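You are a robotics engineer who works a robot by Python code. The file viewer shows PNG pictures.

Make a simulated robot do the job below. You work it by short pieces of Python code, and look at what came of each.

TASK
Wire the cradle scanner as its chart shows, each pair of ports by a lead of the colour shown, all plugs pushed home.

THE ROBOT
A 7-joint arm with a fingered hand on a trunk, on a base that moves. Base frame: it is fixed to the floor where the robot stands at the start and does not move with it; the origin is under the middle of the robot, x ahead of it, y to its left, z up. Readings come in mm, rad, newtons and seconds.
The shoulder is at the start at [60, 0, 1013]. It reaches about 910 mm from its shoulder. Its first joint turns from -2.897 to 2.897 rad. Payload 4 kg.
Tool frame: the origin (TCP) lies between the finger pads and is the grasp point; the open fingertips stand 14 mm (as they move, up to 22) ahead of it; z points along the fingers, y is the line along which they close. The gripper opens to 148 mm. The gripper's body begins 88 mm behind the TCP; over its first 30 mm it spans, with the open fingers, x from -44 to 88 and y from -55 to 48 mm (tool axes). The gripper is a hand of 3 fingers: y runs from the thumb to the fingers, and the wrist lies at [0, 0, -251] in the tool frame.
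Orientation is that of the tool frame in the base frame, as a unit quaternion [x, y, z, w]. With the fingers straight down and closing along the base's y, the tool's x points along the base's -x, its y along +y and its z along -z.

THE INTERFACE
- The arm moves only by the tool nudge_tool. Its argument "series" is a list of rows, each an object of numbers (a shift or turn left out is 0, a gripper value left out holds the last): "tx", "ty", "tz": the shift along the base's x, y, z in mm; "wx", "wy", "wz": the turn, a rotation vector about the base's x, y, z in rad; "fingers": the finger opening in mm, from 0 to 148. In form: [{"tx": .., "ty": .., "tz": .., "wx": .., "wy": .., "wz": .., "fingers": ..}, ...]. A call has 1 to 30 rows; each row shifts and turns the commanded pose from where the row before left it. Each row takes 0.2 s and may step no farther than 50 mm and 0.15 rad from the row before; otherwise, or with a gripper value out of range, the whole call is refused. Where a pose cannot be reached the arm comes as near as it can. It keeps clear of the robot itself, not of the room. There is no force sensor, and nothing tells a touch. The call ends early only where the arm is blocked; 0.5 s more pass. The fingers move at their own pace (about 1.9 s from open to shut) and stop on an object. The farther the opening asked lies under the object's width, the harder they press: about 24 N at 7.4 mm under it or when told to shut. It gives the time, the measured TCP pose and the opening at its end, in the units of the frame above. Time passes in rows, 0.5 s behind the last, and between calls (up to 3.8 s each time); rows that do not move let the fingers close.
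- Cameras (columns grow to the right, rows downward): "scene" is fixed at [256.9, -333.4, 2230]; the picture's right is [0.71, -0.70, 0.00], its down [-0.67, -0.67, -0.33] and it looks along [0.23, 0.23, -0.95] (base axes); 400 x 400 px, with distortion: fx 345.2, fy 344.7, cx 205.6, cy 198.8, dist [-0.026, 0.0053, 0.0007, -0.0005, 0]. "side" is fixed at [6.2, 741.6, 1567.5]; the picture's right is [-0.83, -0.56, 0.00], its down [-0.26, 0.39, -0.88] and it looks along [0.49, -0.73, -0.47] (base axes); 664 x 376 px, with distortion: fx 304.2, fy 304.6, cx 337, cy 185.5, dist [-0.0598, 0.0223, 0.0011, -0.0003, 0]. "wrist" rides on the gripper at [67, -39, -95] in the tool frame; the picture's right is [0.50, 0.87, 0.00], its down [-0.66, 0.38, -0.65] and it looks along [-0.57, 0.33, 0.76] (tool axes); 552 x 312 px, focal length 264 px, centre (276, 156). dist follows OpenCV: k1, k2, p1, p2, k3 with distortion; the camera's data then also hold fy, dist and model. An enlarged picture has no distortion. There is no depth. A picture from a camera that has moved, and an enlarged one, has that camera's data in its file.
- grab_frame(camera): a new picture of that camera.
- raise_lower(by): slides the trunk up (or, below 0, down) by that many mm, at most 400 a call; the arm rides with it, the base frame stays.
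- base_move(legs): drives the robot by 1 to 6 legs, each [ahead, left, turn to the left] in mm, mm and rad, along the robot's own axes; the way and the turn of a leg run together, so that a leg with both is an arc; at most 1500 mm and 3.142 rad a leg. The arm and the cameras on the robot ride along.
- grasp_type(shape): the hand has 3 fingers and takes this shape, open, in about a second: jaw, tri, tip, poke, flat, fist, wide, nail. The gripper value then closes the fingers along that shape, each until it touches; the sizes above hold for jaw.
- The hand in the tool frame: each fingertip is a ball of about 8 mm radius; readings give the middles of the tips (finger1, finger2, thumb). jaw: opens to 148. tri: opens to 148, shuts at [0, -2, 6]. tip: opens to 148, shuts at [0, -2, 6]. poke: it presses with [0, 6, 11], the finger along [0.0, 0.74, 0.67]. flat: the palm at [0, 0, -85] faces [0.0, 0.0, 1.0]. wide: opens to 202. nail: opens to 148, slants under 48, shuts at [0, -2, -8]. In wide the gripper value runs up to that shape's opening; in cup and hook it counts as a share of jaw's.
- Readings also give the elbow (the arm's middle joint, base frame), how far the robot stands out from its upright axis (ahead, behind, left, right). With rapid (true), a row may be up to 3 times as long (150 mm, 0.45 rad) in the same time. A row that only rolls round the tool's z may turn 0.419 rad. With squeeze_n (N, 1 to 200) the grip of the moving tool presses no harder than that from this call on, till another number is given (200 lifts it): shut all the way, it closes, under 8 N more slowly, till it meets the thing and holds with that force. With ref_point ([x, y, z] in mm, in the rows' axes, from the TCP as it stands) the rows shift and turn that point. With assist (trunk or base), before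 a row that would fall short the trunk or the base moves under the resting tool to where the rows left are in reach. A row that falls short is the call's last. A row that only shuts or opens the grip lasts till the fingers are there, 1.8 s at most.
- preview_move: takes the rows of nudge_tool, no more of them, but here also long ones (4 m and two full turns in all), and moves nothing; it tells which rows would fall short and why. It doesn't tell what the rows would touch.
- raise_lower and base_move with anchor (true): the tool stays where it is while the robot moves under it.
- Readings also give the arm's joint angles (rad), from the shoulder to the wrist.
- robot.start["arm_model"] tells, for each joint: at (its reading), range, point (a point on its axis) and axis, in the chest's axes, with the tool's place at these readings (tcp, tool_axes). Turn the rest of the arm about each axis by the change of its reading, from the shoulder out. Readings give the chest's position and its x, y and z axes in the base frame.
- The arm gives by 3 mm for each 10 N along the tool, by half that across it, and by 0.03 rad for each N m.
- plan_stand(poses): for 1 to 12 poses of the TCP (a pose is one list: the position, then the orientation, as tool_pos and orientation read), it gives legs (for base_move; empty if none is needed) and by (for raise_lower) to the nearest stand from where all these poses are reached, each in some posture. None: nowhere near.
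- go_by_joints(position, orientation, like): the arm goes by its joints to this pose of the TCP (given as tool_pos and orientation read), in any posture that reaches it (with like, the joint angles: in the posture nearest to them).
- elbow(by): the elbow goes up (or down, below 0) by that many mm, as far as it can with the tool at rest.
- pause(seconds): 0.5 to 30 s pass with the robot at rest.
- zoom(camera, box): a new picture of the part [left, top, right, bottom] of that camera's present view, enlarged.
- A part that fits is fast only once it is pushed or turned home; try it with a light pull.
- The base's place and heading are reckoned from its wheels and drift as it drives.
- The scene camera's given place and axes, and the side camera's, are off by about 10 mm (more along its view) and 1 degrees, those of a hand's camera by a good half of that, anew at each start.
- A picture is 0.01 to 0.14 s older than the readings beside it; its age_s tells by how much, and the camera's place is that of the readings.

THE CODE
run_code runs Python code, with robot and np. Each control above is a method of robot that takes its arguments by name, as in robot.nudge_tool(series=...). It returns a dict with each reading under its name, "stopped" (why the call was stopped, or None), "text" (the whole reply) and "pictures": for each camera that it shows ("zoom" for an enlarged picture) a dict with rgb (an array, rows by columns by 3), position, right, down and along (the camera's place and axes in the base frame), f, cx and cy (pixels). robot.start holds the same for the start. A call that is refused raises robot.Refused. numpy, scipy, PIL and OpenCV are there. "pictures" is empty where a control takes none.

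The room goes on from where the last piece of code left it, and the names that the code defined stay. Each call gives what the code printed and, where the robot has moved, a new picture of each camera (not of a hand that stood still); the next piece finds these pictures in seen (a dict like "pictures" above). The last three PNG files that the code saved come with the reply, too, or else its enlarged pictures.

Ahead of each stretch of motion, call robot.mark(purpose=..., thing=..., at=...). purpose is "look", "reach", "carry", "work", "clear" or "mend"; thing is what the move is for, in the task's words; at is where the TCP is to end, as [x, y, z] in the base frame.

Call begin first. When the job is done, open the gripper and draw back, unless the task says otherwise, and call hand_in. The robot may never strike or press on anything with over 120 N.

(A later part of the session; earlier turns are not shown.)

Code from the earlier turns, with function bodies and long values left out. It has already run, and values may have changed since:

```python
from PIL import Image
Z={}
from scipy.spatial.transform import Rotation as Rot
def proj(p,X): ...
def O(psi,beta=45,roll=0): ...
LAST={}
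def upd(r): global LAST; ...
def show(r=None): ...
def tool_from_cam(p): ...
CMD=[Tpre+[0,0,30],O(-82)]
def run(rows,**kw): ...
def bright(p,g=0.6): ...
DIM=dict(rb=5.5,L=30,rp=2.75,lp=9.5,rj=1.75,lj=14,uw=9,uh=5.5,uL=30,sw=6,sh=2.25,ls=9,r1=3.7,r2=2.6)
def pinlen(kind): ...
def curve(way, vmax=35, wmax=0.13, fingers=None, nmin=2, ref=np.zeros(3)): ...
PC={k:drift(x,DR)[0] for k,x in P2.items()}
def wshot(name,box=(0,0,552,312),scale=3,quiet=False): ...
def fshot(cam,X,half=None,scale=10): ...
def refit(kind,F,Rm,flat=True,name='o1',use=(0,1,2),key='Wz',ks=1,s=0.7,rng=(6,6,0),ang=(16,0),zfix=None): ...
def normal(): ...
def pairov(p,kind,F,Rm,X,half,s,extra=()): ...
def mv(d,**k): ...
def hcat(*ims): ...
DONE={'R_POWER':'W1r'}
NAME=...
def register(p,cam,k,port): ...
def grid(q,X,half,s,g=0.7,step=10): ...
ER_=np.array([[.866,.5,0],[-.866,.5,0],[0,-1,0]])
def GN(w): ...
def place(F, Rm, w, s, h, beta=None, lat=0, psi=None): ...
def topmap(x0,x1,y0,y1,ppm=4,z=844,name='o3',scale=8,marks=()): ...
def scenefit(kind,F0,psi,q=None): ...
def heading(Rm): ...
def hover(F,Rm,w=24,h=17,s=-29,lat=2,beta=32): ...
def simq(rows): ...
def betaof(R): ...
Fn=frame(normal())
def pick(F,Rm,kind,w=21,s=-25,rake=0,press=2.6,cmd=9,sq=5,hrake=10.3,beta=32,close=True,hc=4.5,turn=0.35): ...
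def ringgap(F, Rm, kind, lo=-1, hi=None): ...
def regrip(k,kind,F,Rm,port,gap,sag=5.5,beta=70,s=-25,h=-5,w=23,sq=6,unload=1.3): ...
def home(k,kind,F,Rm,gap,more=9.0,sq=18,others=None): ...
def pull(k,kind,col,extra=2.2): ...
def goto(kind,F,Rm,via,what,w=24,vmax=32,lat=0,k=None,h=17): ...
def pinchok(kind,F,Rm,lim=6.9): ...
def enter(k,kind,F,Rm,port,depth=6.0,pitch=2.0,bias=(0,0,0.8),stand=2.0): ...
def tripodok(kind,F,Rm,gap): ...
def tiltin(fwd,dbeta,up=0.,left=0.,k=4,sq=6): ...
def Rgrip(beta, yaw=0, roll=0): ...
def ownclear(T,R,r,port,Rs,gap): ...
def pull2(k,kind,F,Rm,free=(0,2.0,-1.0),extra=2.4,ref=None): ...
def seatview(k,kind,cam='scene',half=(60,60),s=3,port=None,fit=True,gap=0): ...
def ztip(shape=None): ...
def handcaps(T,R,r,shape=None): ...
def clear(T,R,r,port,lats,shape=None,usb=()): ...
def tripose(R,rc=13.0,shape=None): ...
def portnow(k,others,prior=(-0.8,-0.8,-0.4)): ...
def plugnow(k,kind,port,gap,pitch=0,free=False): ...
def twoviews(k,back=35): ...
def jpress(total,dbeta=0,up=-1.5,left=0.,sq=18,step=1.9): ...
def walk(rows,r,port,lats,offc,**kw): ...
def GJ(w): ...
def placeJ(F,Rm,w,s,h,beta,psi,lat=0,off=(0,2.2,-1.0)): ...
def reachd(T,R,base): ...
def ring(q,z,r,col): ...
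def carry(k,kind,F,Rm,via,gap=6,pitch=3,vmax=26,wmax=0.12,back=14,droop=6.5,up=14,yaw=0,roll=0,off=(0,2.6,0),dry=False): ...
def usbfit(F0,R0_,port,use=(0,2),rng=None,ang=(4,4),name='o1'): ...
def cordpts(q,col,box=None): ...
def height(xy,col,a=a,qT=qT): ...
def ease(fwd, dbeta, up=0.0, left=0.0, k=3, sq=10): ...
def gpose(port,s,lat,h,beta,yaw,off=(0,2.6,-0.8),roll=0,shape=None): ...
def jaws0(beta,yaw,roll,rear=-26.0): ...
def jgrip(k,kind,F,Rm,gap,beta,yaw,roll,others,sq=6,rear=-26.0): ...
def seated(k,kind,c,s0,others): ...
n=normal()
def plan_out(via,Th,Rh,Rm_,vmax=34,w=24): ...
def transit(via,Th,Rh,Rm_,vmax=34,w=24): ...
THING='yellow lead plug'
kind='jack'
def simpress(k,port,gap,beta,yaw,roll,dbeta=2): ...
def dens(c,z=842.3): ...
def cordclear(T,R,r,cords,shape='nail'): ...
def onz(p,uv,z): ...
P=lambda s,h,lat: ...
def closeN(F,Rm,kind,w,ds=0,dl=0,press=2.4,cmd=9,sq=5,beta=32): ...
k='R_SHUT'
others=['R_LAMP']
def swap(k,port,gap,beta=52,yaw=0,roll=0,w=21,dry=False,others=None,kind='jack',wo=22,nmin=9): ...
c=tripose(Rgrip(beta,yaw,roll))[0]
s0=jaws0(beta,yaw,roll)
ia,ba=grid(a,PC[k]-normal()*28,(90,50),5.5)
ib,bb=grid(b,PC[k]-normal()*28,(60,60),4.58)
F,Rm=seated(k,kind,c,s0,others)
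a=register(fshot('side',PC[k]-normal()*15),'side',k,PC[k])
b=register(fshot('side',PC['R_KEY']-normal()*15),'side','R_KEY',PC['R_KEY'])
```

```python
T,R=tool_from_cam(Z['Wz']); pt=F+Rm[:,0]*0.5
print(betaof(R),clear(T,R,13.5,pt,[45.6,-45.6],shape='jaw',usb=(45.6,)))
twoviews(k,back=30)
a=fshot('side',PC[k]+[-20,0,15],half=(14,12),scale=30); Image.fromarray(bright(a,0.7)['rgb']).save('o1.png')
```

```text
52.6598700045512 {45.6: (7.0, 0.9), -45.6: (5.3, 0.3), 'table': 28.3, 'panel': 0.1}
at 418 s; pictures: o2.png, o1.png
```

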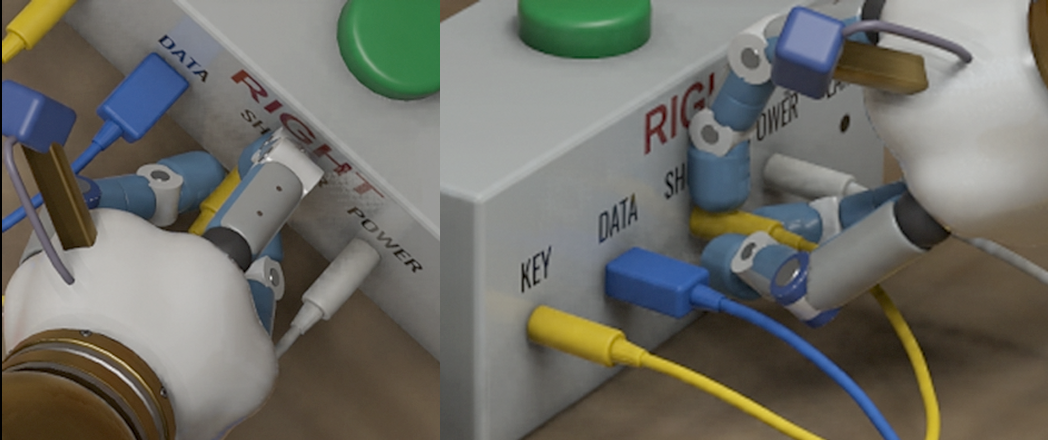

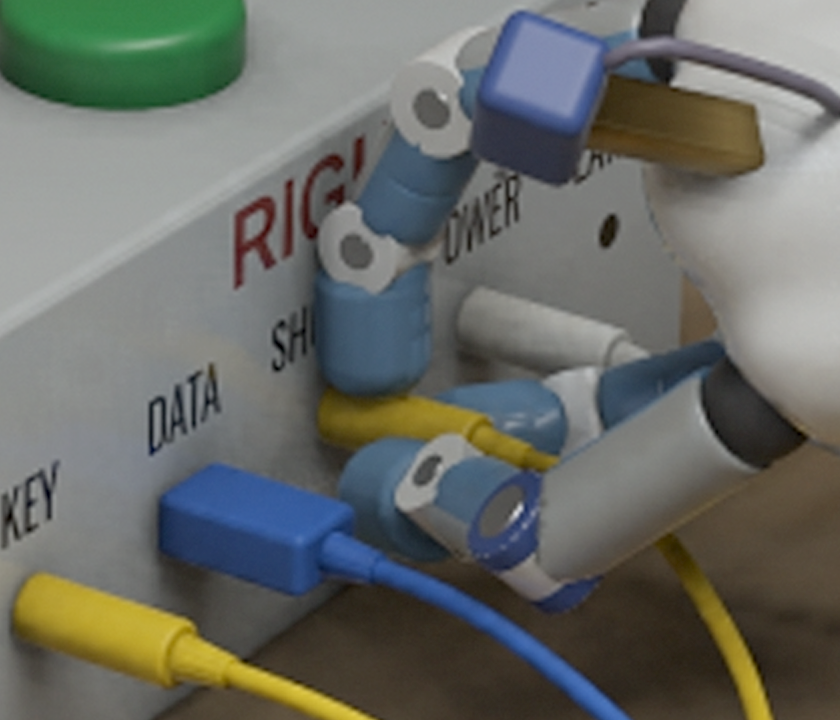

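```python
robot.mark(purpose='work',thing=THING+': press it fully home in '+NAME[k],at=(CMD[0]+Fn@np.array([-2.5,0,4])).tolist())
run([mv((-3.7,-0.2,4.8)),dict(fingers=17),mv((-4.3,0,0)),dict(fingers=0),mv((2,0,-0.3)),mv((2,0,-0.4)),mv((1.8,0,-0.3))],squeeze_n=17); show()
F,Rm=seated(k,kind,c,s0,others)
a=register(fshot('side',PC[k]-normal()*15),'side',k,PC[k])
Image.fromarray(pairov(a,'jack',PC[k],Fn,PC[k]-normal()*17,(55,25),6,[[PC[k]]])).save('o2.png')
```

```text
cmd [ 737.25 -487.38  884.61] meas-cmd [-3.15  4.48 -1.11] [-0.12 -0.07 -0.01]
t 420.0 pos [734.1, -482.9, 883.5] w 16.0 tips [[13.1, 6.8, 3.6], [-9.2, 3.8, 4.2], [-0.6, -12.9, 5.0]] q [  80.   51.   69.   92.  133.  -20. -123.] elbow [222.4, -443.3, 1114.2] base [80.1, -182.9, -0.001] chest [80.9, -181.0, 911.8]
camTCP-cmd [-3.65  2.85  0.25] [-0.15 -0.03 -0.17]
fit n 98 med 0.08 in 0.99 {}
   R_LAMP q 1.0 grow 0.03 on z [-1.15 -3.88  0.  ] 
shift [-2.14 -1.56  1.28]
face [ 0.17 -0.17 -0.4 ] yaw,pitch [-0.25 -2.92]
[[-10.66  -1.2   13.34]
 [-22.11  -9.81  -4.02]
 [-22.     8.95  -5.27]]
at 420 s; pictures: scene, wrist, side, o1.png, o3.png, o2.png
```

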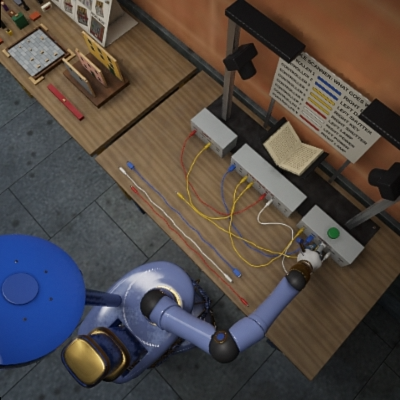

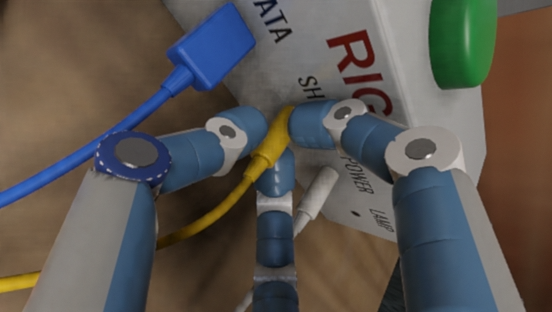

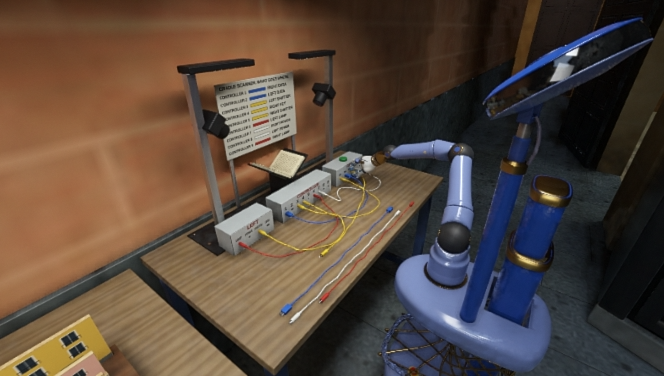

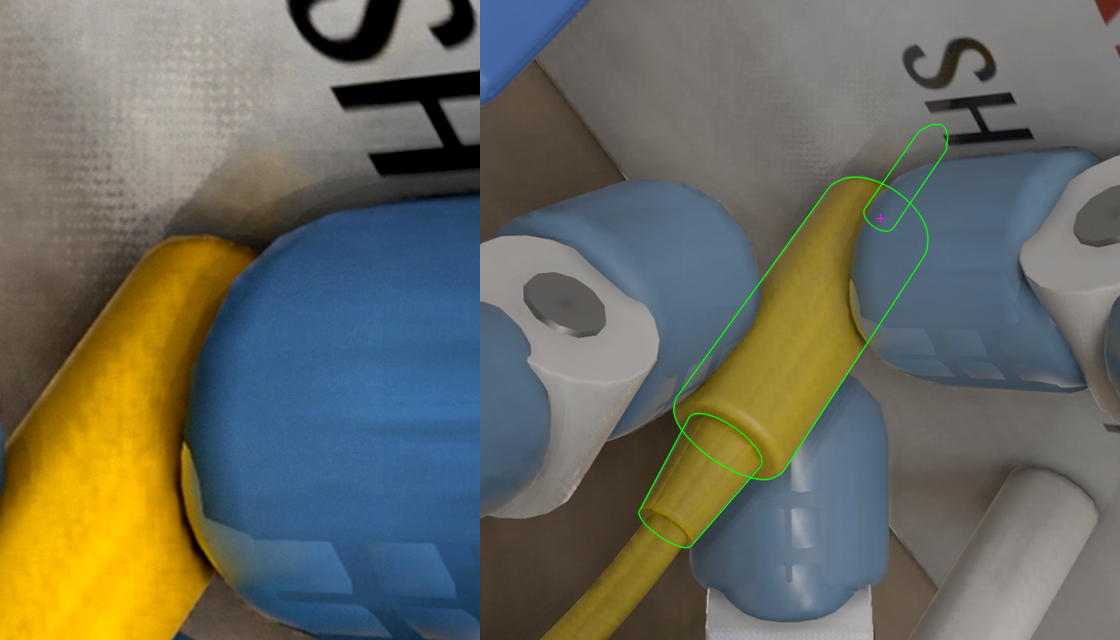

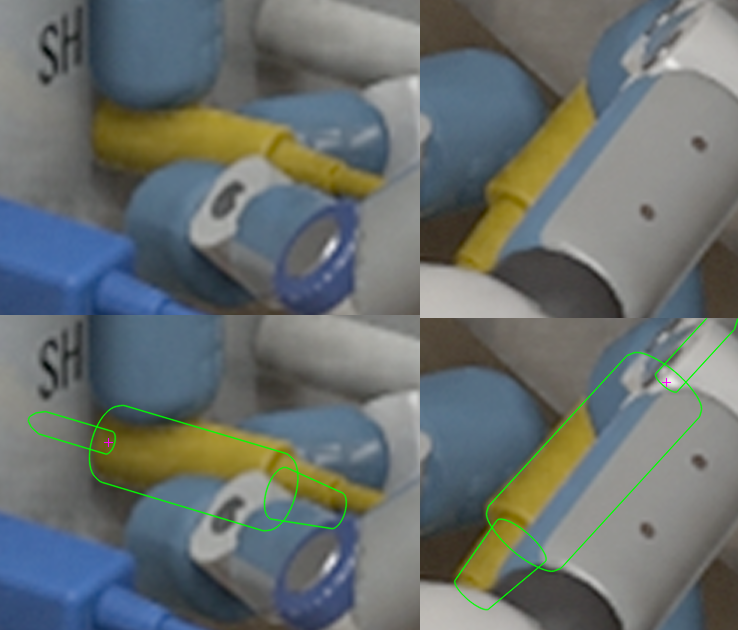

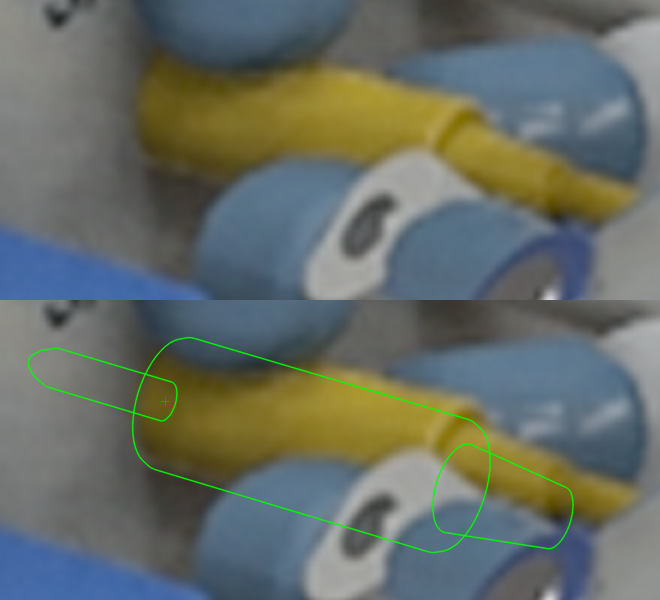

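```python
F,Rm=pull2(k,kind,F,Rm,free=(-1.8,3.6,0.6),extra=2.8)
a=register(fshot('side',PC[k]-normal()*15),'side',k,PC[k])
Image.fromarray(pairov(a,'jack',PC[k],Fn,PC[k]-normal()*17,(55,25),6,[[PC[k]]])).save('o1.png')
q=topmap(380,790,-260,300,ppm=2)
```

```text
cmd [ 732.79 -487.3   883.58] meas-cmd [ 0.41  4.   -0.78] [-0.03 -0.34 -0.06]
t 420.9 pos [733.2, -483.3, 882.8] w 15.9 tips [[14.4, 8.2, 3.9], [-8.0, 5.4, 3.8], [-0.3, -11.8, 3.7]] q [  80.   51.   69.   93.  133.  -20. -122.] elbow [219.2, -442.5, 1116.8] base [80.4, -183.0, -0.001] chest [80.8, -181.7, 910.7]
camTCP-cmd [0.16 3.97 1.  ] [-0.09 -0.37 -0.06]
at 421 s; pictures: scene, wrist, side, o2.png, o1.png, o3.png
```

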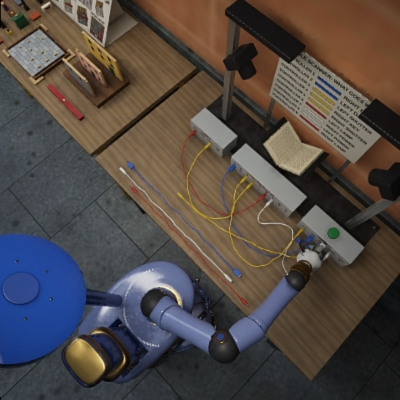

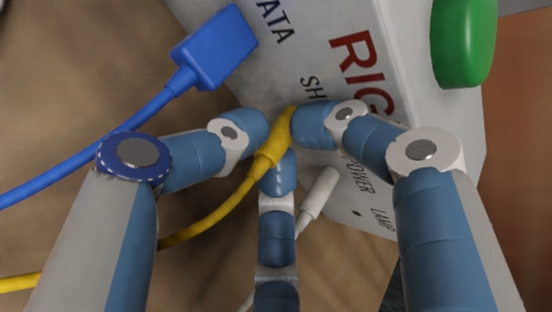

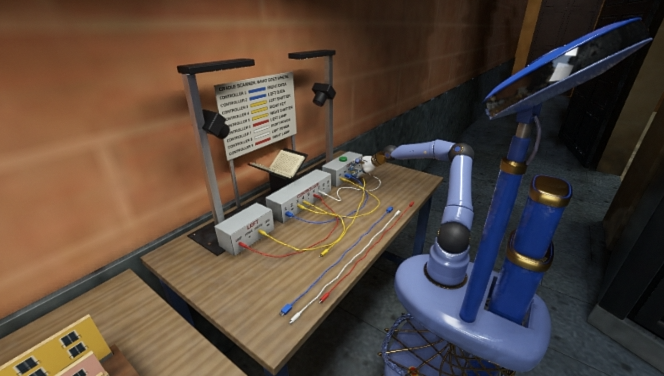

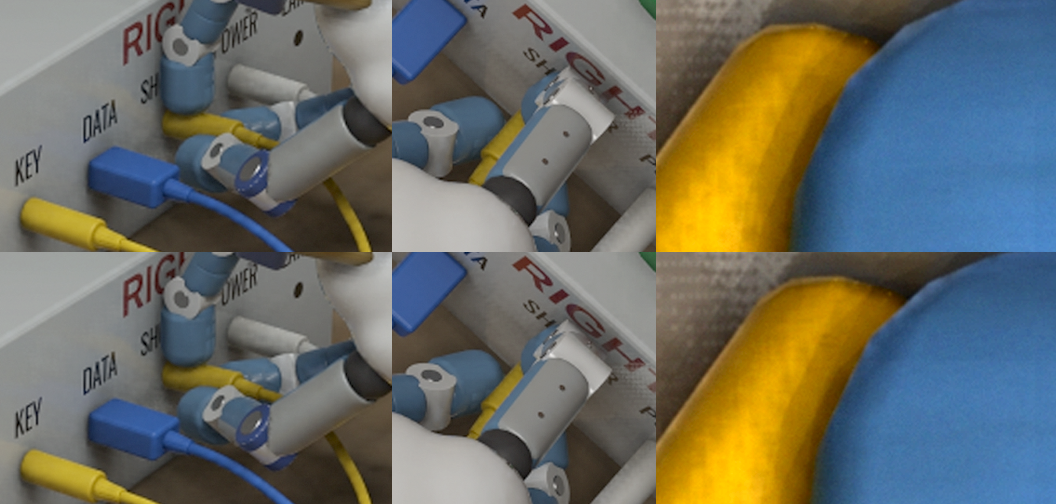

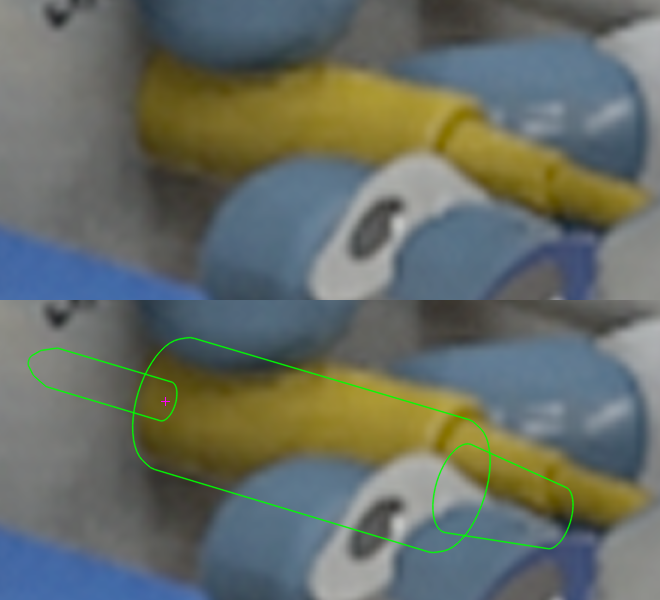

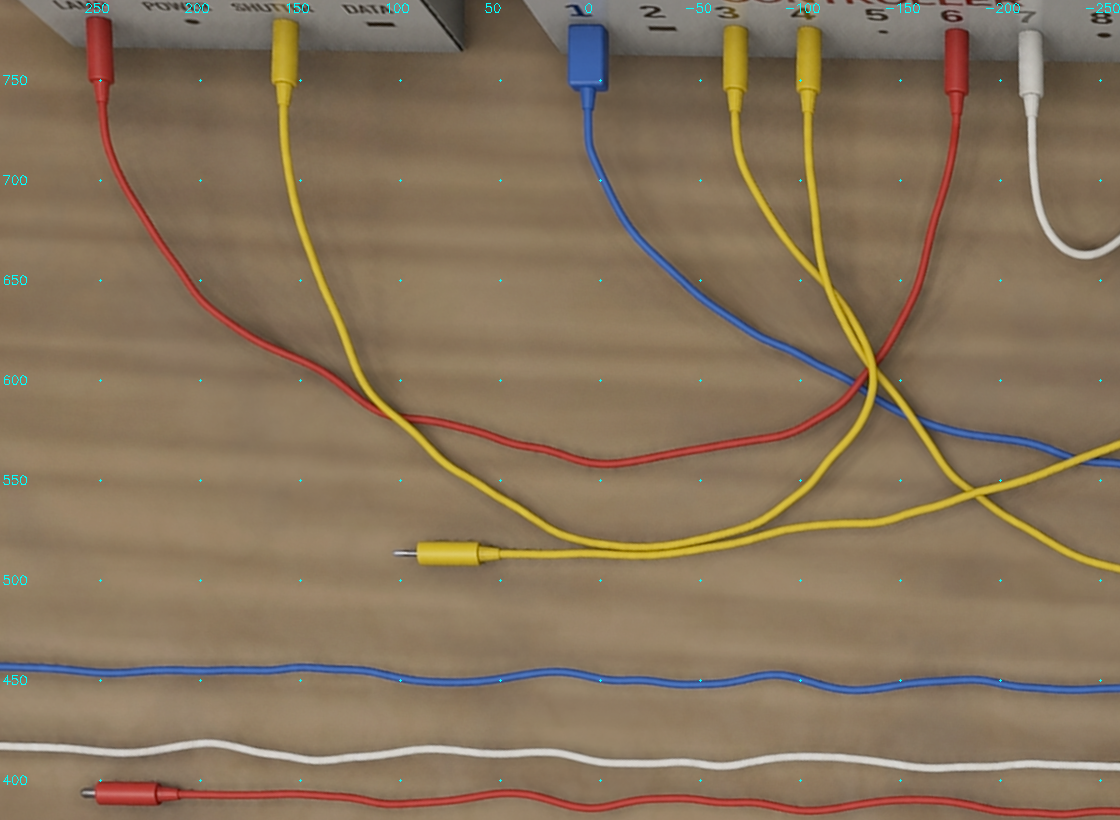

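```python
DONE['R_SHUT']='Y3r'
Fy,Ry=scenefit('jack',(513.5,91),90)
cY1=np.array([(595,117),(577,95),(559,79),(548,60),(539,47),(527,27),(520,8),(517,-15),(519,-45)],float); cB=np.array([(456,140),(454,105),(450,85),(449,62),(451,40),(454,20),(451,0)],float)
for rake in (10,14,18,22):
  for turn in (0,-0.3,0.3):
    o=[]
    for w,h,s in ((21,4,-27.5),(13,4.8,-25.5)):
        R_=O(heading(Ry)+turn*rake,32); G=Fy+Ry[:,0]*s+Ry[:,1]*rake+[0,0,h]; o.append([c_[0] for c_ in cordclear(G-R_@GN(w),R_,w/2+7.9,[dens(cY1),dens(cB)])[0]])
    print(rake,turn,o)
Th,Rh=hover(Fy,Ry,w=22,lat=0,h=17,s=-29)
T0,R0=CMD[0].copy(),CMD[1].copy(); zt=R0[:,2]
T1,R1=np.array([682,-470,934.]),O(0,44)
rows1=curve([(T0-zt*16-n*2,R0),(T1,R1)],vmax=16,wmax=0.09)
for via in ([((620,-250,950),O(35,30))],[((620,-250,950),O(20,25)),((550,-50,930),O(60,28))],[((620,-250,950),O(45,35))],[((640,-250,950),O(0,25)),((570,-30,930),O(45,28))]):
    keep=CMD[0],CMD[1]; CMD[0],CMD[1]=T1,R1; rows2=transit(via,Th,Rh,Ry,w=22,vmax=34); CMD[0],CMD[1]=keep
    qq=np.vstack([np.degrees(LAST['joint angles']),simq(rows1+rows2)]); print(len(rows1),len(rows2),np.abs(np.diff(qq,axis=0)).max(1).round(0),qq[len(rows1)].round(0),qq[-1].round(0),np.abs(qq).max(0).round(0))
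```

```text
fit n 68 med 0.19 in 1.0 {}
F [513.26  90.17 845.59] psi 89.5
10 0 [[-3.2, 6.4], [-1.3, 9.0]]
10 -0.3 [[-3.2, 5.9], [-1.4, 8.5]]
10 0.3 [[-3.1, 7.1], [-1.1, 9.7]]
14 0 [[-2.2, 3.5], [0.6, 6.4]]
14 -0.3 [[-2.4, 3.0], [0.5, 5.7]]
14 0.3 [[-2.0, 4.3], [0.9, 7.3]]
18 0 [[-0.3, 0.4], [2.8, 3.7]]
18 -0.3 [[-0.6, -0.2], [2.8, 3.0]]
18 0.3 [[0.2, 1.3], [3.0, 4.7]]
22 0 [[2.0, -2.0], [4.7, 0.8]]
22 -0.3 [[1.8, -2.4], [4.7, 0.1]]
22 0.3 [[2.5, -1.2], [4.9, 1.8]]
6 19 [2. 2. 4. 4. 4. 2. 2. 3. 3. 3. 3. 3. 3. 2. 3. 3. 2. 3. 4. 5. 5. 5. 5. 4. 2.] [  87.   45.   79.   93.  139.  -36. -126.] [  44.   50.   92.  114.  145.  -48. -153.] [ 89.  51. 104. 114. 150.  58. 153.]
6 19 [2. 2. 4. 4. 4. 2. 1. 3. 3. 3. 3. 3. 3. 3. 3. 3. 2. 3. 3. 4. 6. 6. 6. 5. 2.] [  87.   45.   79.   93.  139.  -36. -126.] [  44.   51.   92.  114.  144.  -48. -152.] [ 88.  51. 104. 114. 150.  57. 153.]
6 19 [2. 2. 4. 4. 4. 2. 2. 4. 4. 4. 3. 3. 3. 2. 3. 3. 3. 3. 4. 5. 5. 5. 5. 4. 2.] [  87.   45.   79.   93.  139.  -36. -126.] [  44.   50.   92.  114.  145.  -48. -153.] [ 90.  51. 105. 114. 149.  59. 153.]
6 21 [2. 2. 4. 4. 4. 2. 2. 4. 4. 3. 3. 3. 4. 4. 4. 4. 3. 2. 3. 3. 4. 4. 5. 5. 5. 6. 2.] [  87.   45.   79.   93.  139.  -36. -126.] [  44.   52.   93.  114.  142.  -49. -151.] [ 87.  52. 100. 114. 150.  53. 151.]
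at 421 s; pictures: none, as the robot has not moved
```

```python
robot.mark(purpose='clear',thing='yellow lead plug in the right SHUTTER port',at=T1.tolist())
run([dict(fingers=20)]+rows1); show()
ims=[seatview(kk,kd,cam) for kk,kd,cam in (('R_SHUT','jack','side'),('R_SHUT','jack','scene'),('R_KEY','jack','side'))]
Image.fromarray(hcat(*ims)).save('o2.png')
p=wshot('Wz',(100,0,400,220),6); Image.fromarray(p['rgb']).resize((1200,880)).save('o1.png')
```

```text
cmd [ 682. -470.  934.] meas-cmd [ 0.1  4.4 -2.5] [-0.1  -0.26  0.1 ]
t 423.2 pos [682.1, -465.6, 931.5] w 19.9 tips [[16.0, 8.5, 6.4], [-16.4, 9.5, 5.9], [0.5, -17.7, 5.5]] q [  87.   44.   78.   94.  140.  -35. -126.] elbow [187.5, -418.0, 1146.3] base [80.3, -182.9, -0.001] chest [80.8, -181.7, 910.4]
fit n 30 med 0.04 in 1.0 {}
R_SHUT side face [-0.6  -0.08  0.13] yaw,pitch [-0.58 -0.13]
fit n 22 med 0.13 in 0.91 {}
R_SHUT scene face [ 0.59  0.1  -0.01] yaw,pitch [-0.54  0.1 ]
fit n 59 med 0.05 in 1.0 {}
R_KEY side face [-0.34 -0.   -0.  ] yaw,pitch [-1.54 -0.33]
camTCP-cmd [ 0.48  4.63 -1.78] [-0.07 -0.26 -0.03]
at 423 s; pictures: scene, wrist, side, o2.png, o1.png
```

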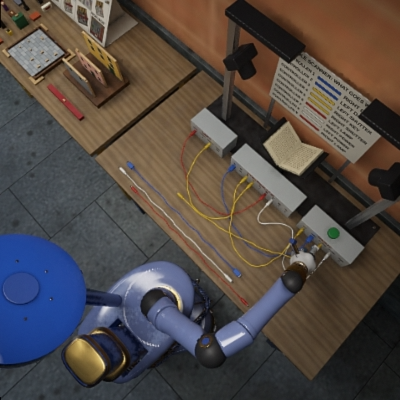

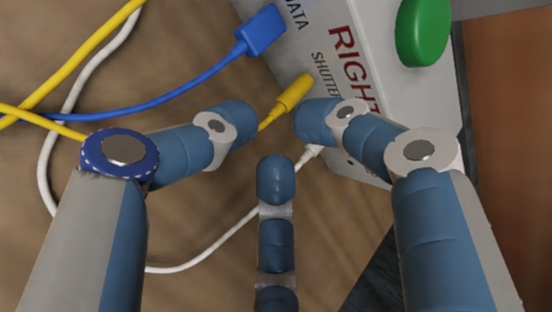

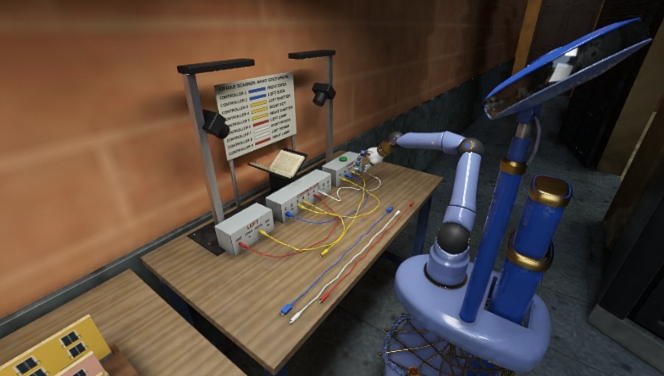

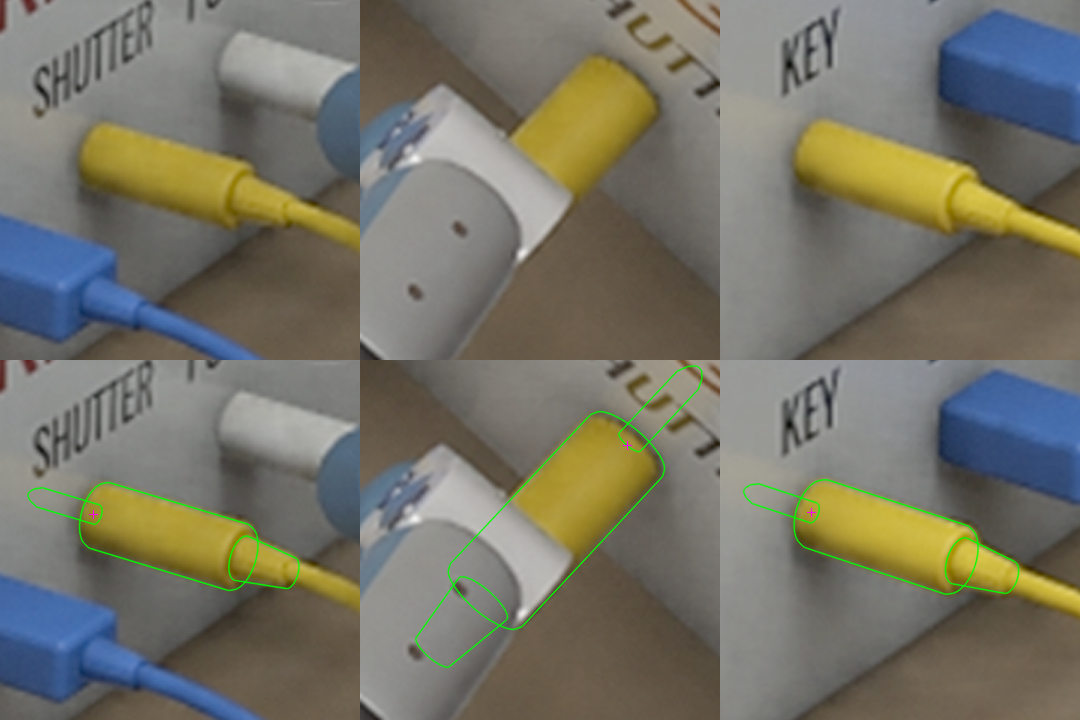

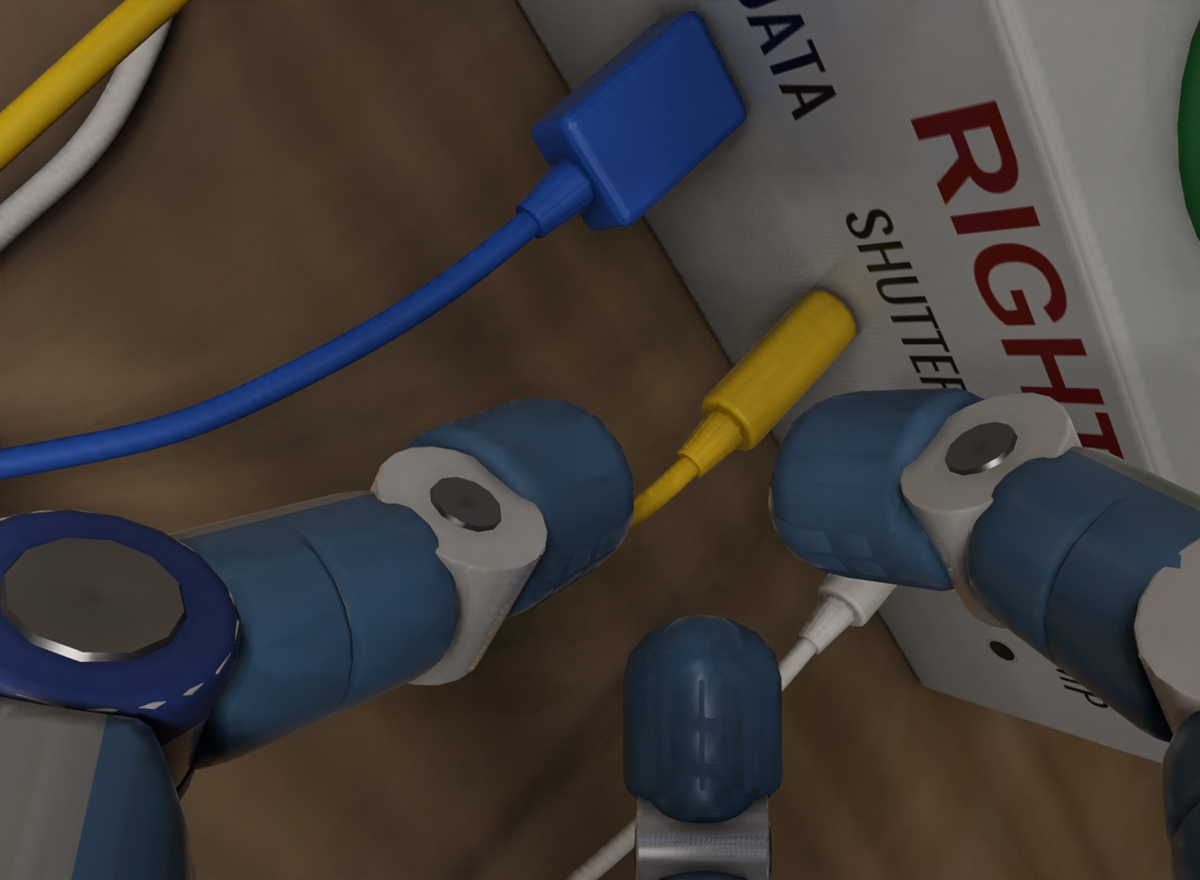

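```python
Th,Rh=hover(Fy,Ry,w=22,lat=0,h=17,s=-29); Th=Th-np.array([0,3,-1])
rows2=transit([((620,-250,950),O(35,30))],Th,Rh,Ry,w=22,vmax=34)
t=robot.preview_move(series=rows2)['text']; print(t)
if 'every row' in t:
    robot.mark(purpose='reach',thing='free plug of the yellow lead from the right SHUTTER port',at=Th.tolist())
    upd(robot.grasp_type(shape='nail'))
    run(rows2); show(); wshot('Wz',(160,60,400,220),6)
    F,Rm=refit('jack',Fy,Ry,rng=(3,3,0),ang=(4,0),zfix=845.6)
    ims=[seatview(kk,kd,cam) for kk,kd,cam in (('R_SHUT','jack','scene'),('R_KEY','jack','scene'),('R_POWER','barrel','scene'))]
    Image.fromarray(hcat(*ims)).save('o2.png')
```

```text
every row is in reach
fingertips at the last pose, as now bent (base frame): [[512.0, 93.0, 865.0], [528.0, 70.0, 850.0], [497.0, 70.0, 850.0]]
cmd [513.1   70.53 861.65] meas-cmd [-2.9   5.17 -3.05] [ 0.19 -0.07  0.03]
t 428.3 pos [510.2, 75.7, 858.6] w 22.3 tips [[16.4, 10.2, -7.3], [-16.3, 9.1, -8.5], [0.0, -19.1, -8.0]] q [  44.   57.   96.  114.  136.  -52. -145.] elbow [369.1, -350.3, 1095.7] base [80.3, -182.9, -0.001] chest [80.9, -181.5, 910.9]
camTCP-cmd [-2.34  3.68 -1.65] [ 0.16 -0.14 -0.02]
fit n 161 med 0.01 in 0.9 {}
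F [514.93  89.36 846.13] u [ 0.01  1.   -0.  ] psi 89.5
[[ -2.79   3.43  30.33]
 [-27.85 -11.98  15.97]
 [-27.55  20.59  15.48]]
fit n 81 med 0.47 in 1.0 {}
R_SHUT scene face [-0.32  0.31 -0.06] yaw,pitch [-0.73 -1.33]
fit n 80 med 0.45 in 1.0 {}
R_KEY scene face [-0.3   0.07 -0.03] yaw,pitch [-0.22 -0.7 ]
fit n 80 med 0.49 in 0.99 {}
R_POWER scene face [ 0.17  0.09 -0.04] yaw,pitch [ 0.29 -1.31]
at 428 s; pictures: scene, wrist, side, o1.png, o2.png
```

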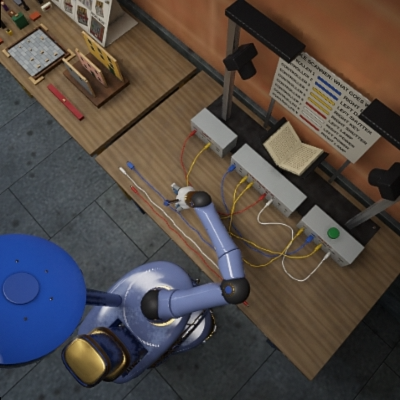

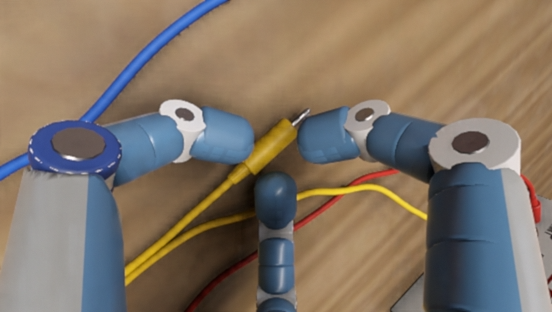

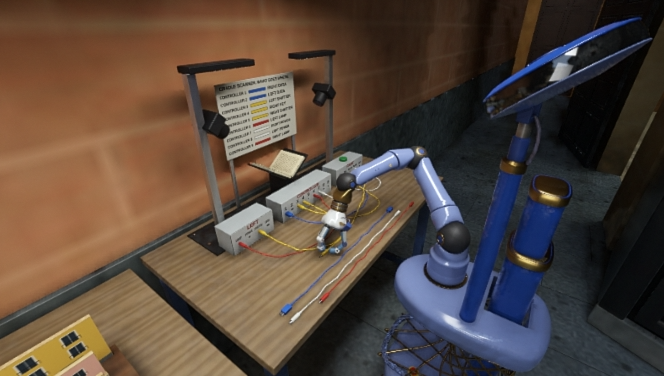

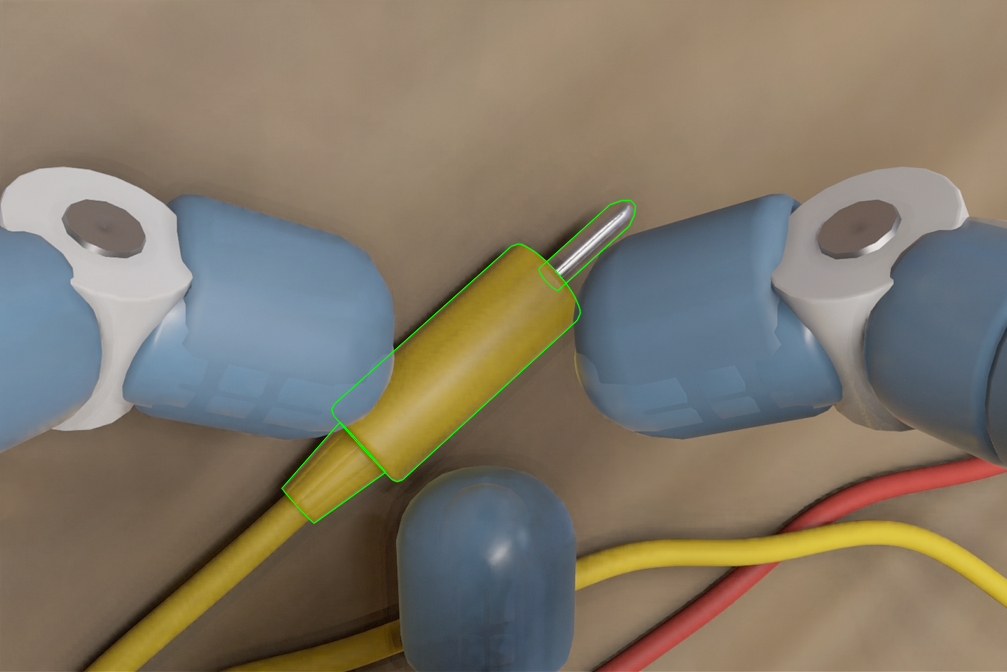

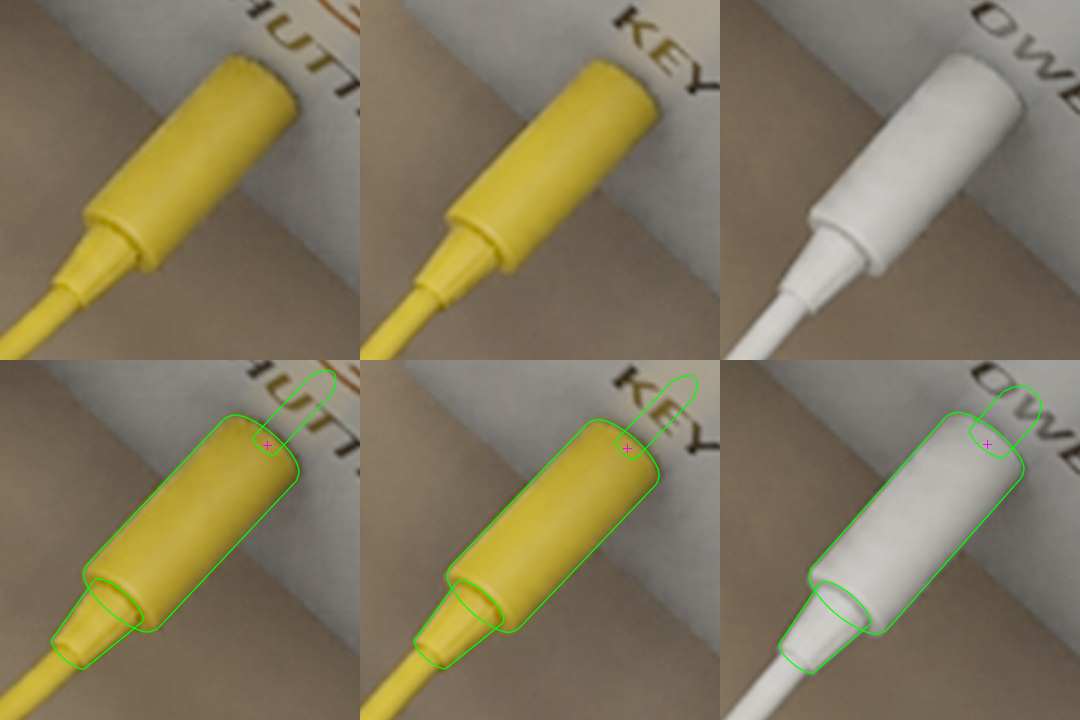

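```python
robot.mark(purpose='reach',thing='free plug of the yellow lead from the right SHUTTER port',at=place(F,Rm,21,-27,2,beta=32,lat=18)[0].tolist())
F,Rm=pick(F,Rm,'jack',w=21,s=-26,rake=18,turn=0.05,cmd=9,sq=5,press=2.3)
pinchok('jack',F,Rm)
```

```text
cmd [498.94  70.22 847.5 ] meas-cmd [-0.54  4.08 -2.6 ] [0.08 0.22 0.08]
t 431.0 pos [498.4, 74.3, 844.9] w 12.3 tips [[9.6, 6.3, -9.6], [-11.2, 6.7, -8.1], [-0.2, -14.3, -7.5]] q [  44.   58.   96.  117.  134.  -51. -144.] elbow [367.4, -352.6, 1094.7] base [80.3, -182.9, -0.001] chest [80.8, -181.6, 910.9]
camTCP-cmd [-1.79  4.44  0.57] [ 0.13 -0.04 -0.03]
fit n 156 med 0.43 in 0.91 {}
F [493.04  88.47 846.51] u [-0.15  0.99  0.  ] psi 98.7
[[ -9.76  -3.33  15.78]
 [-25.49 -11.88   5.07]
 [-22.57  11.64   4.08]]
pinch ok True
at 431 s; pictures: scene, wrist, side, o1.png
```

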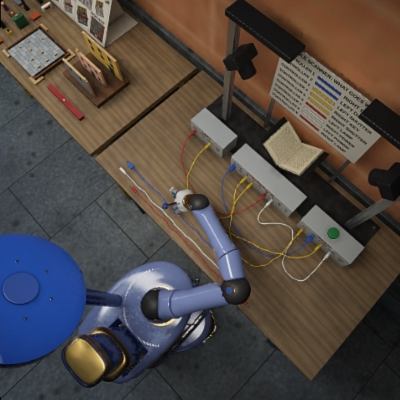

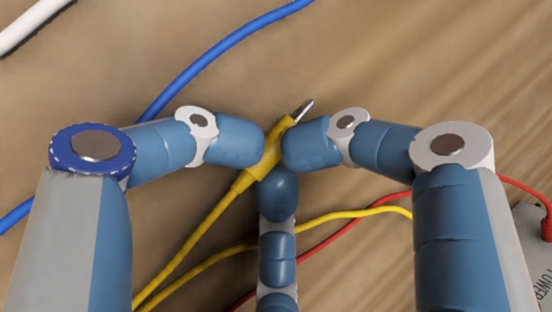

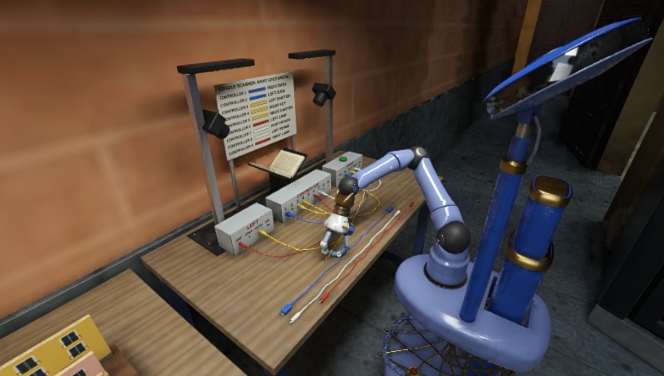

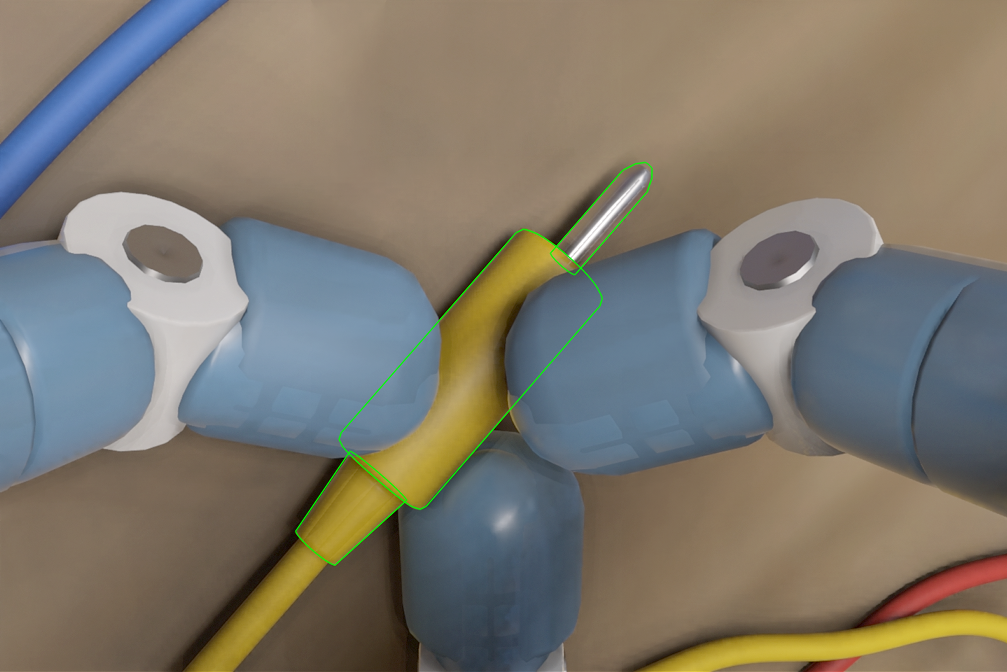

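```python
k='C5'; port=PC[k]
def pinchpose(port,sp,depth,pitch,beta,hp=4.6,roll=0,yaw=0,kind='jack',r=13.6):
    Rp=Fn@Rot.from_euler('y',-pitch,degrees=True).as_matrix(); G=port+Rp@np.array([sp-pinlen(kind)+depth,0,hp]); R_=Rgrip(beta,yaw,roll)
    return G-R_@(ER_[1:].mean(0)*r+[0,0,-8.]),R_
for sp in (-24,-26,-27.5):
    for pitch,beta in ((3,36),(0,33),(-3,33),(-3,36),(-6,33),(-6,36)):
        print(sp,pitch,beta,[clear(*pinchpose(port,sp,d,pitch,beta),13.6,port,[36],shape='nail') for d in (4.5,)])
for b in (42,45,48,51):
    s0=jaws0(b,0,0); T_,R_=gpose(port,s0,0,0,b,0,off=(0,0,0),shape='jaw'); rr=tripose(R_,shape='jaw')[1]
    print(b,tripose(R_,shape='jaw')[2].round(1).tolist(),clear(T_,R_,rr,port,[36],shape='jaw'),clear(T_-normal()*9,R_,17,port,[36],shape='jaw'))
```

```text
-24 3 36 [{36: (-1.6, -6.1), 'table': 33.6, 'panel': -5.8}]
-24 0 33 [{36: (-0.9, -4.2), 'table': 35.6, 'panel': -8.5}]
-24 -3 33 [{36: (-0.1, -2.7), 'table': 37.3, 'panel': -8.5}]
-24 -3 36 [{36: (-0.5, -3.3), 'table': 37.1, 'panel': -6.2}]
-24 -6 33 [{36: (0.7, -1.2), 'table': 39.1, 'panel': -8.9}]
-24 -6 36 [{36: (0.3, -1.8), 'table': 38.8, 'panel': -6.6}]
-26 3 36 [{36: (0.0, -6.0), 'table': 33.5, 'panel': -3.8}]
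-26 0 33 [{36: (0.6, -4.0), 'table': 35.6, 'panel': -6.5}]
-26 -3 33 [{36: (1.2, -2.4), 'table': 37.4, 'panel': -6.6}]
-26 -3 36 [{36: (0.9, -3.1), 'table': 37.2, 'panel': -4.2}]
-26 -6 33 [{36: (2.0, -0.8), 'table': 39.3, 'panel': -6.9}]
-26 -6 36 [{36: (1.6, -1.5), 'table': 39.1, 'panel': -4.6}]
-27.5 3 36 [{36: (1.2, -6.0), 'table': 33.4, 'panel': -2.3}]
-27.5 0 33 [{36: (1.8, -3.9), 'table': 35.6, 'panel': -5.0}]
-27.5 -3 33 [{36: (2.4, -2.3), 'table': 37.5, 'panel': -5.1}]
-27.5 -3 36 [{36: (2.1, -2.9), 'table': 37.3, 'panel': -2.7}]
-27.5 -6 33 [{36: (3.1, -0.6), 'table': 39.4, 'panel': -5.4}]
-27.5 -6 36 [{36: (2.8, -1.3), 'table': 39.2, 'panel': -3.1}]
42 [[14.4, -0.0, 13.0], [-2.1, -12.9, -1.9], [-2.1, 12.9, -1.9]] {36: (0.3, 0.3), 'table': 30.0, 'panel': 0.1} {36: (3.1, -1.2), 'table': 29.3, 'panel': 7.5}
45 [[13.0, -0.0, 13.0], [-2.6, -12.7, -2.6], [-2.6, 12.7, -2.6]] {36: (-0.1, -0.7), 'table': 29.3, 'panel': 1.4} {36: (3.1, -2.2), 'table': 28.5, 'panel': 8.8}
48 [[11.7, -0.0, 13.0], [-2.9, -12.6, -3.2], [-2.9, 12.6, -3.2]] {36: (-0.3, -1.8), 'table': 28.7, 'panel': 2.8} {36: (3.2, -3.1), 'table': 27.8, 'panel': 10.2}
51 [[10.5, -0.0, 13.0], [-3.0, -12.4, -3.8], [-3.0, 12.4, -3.8]] {36: (-0.4, -3.1), 'table': 28.2, 'panel': 4.1} {36: (3.3, -4.3), 'table': 27.1, 'panel': 11.5}
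at 431 s; pictures: none, as the robot has not moved
```

```python
robot.mark(purpose='reach',thing='yellow lead plug: pinch nearer its rear to fit between the plugs at ports 4 and 6',at=place(F,Rm,18,-28,2,beta=32)[0].tolist())
w=18; T,R=place(F,Rm,w,-27.2-1.1,4.9,beta=32,psi=heading(Rm)-1)
rows=[dict(fingers=w,tz=1.0)]; run(rows+[dict(tz=1.4)]+[dict(tz=0.)]*0,squeeze_n=5)
run(curve([(T+[0,0,1.0],R)],vmax=3,wmax=0.07)); show(); wshot('Wz',(160,60,400,220),6)
F,Rm=refit('jack',F,Rm,rng=(2,2,0),ang=(5,0),zfix=846.2)
```

```text
cmd [498.94  70.22 849.9 ] meas-cmd [ 0.56  4.58 -1.3 ] [-0.07  0.18  0.07]
cmd [497.55  67.46 849.34] meas-cmd [ 0.05  5.34 -1.24] [0.1  0.18 0.04]
t 433.0 pos [497.6, 72.8, 848.1] w 17.5 tips [[13.9, 7.7, -7.9], [-15.4, 8.9, -8.5], [0.3, -16.9, -7.8]] q [  43.   62.   97.  114.  134.  -57. -152.] elbow [382.3, -357.9, 1069.6] base [80.3, -182.9, -0.001] chest [80.1, -180.9, 909.4]
camTCP-cmd [-0.12  4.95 -0.94] [ 0.06  0.04 -0.01]
fit n 151 med 0.03 in 0.91 {}
F [495.95  88.48 845.72] u [-0.14  0.99 -0.  ] psi 98.2
[[ -6.83   1.    17.78]
 [-28.3  -14.49   5.15]
 [-27.08  15.69   4.96]]
at 433 s; pictures: scene, wrist, side, o1.png
```

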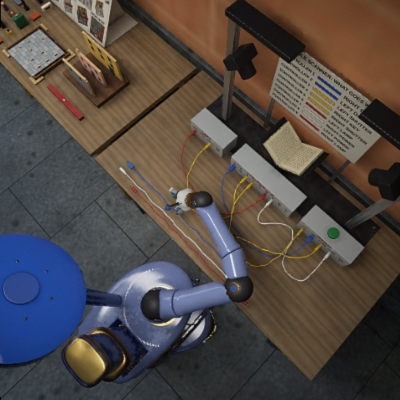

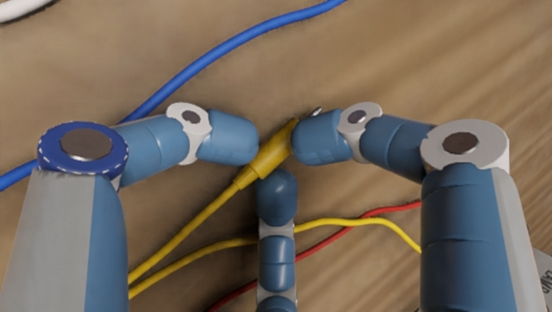

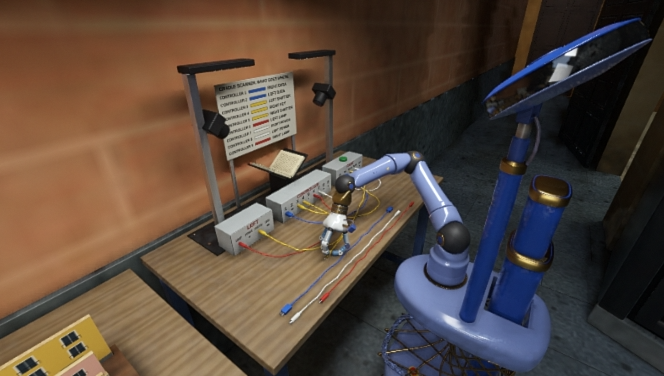

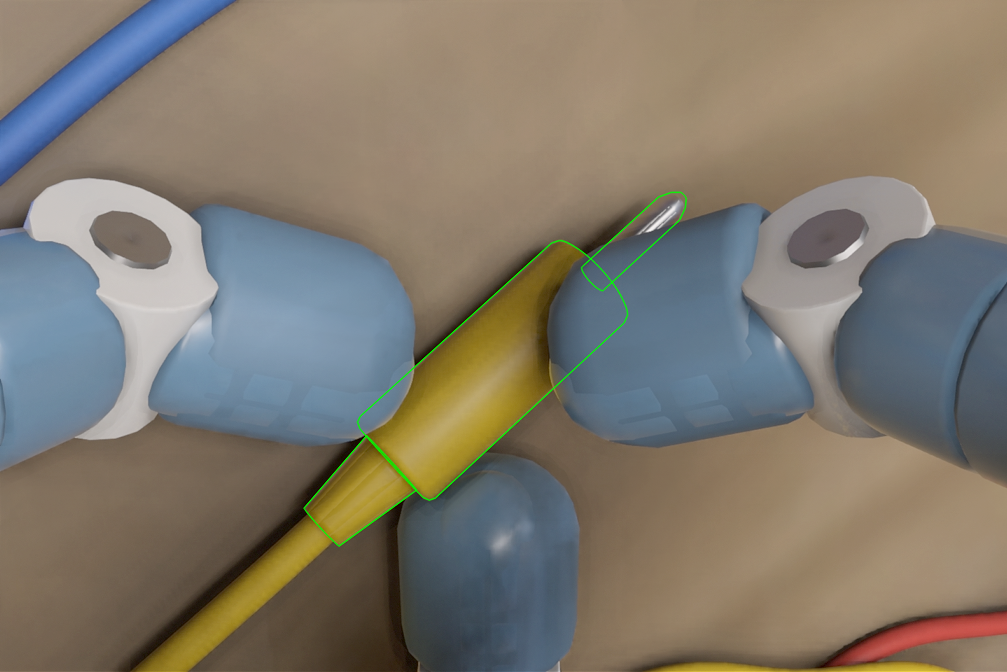

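```python
F,Rm=closeN(F,Rm,'jack',18,ds=0.1,dl=-0.5,press=2.1)
pinchok('jack',F,Rm)
q=topmap(480,790,-330,0,ppm=3)
```

```text
cmd [498.03  67.63 846.46] meas-cmd [-0.33  4.17 -0.56] [-0.1   0.27  0.07]
t 434.6 pos [497.7, 71.8, 845.9] w 13.3 tips [[10.6, 6.0, -10.5], [-10.7, 8.7, -8.9], [0.4, -14.0, -9.3]] q [  42.   62.   97.  114.  134.  -57. -151.] elbow [384.6, -358.7, 1072.0] base [80.3, -182.9, -0.001] chest [79.9, -181.0, 909.6]
camTCP-cmd [0.28 4.73 0.22] [ 0.02  0.13 -0.08]
fit n 142 med 1.28 in 0.58 {}
F [495.61  88.74 846.92] u [-0.12  0.99  0.  ] psi 96.9
[[-11.78  -0.59  15.13]
 [-25.31 -13.7    4.71]
 [-27.29  11.49   4.21]]
pinch ok True
at 435 s; pictures: scene, wrist, side, o1.png, o3.png
```

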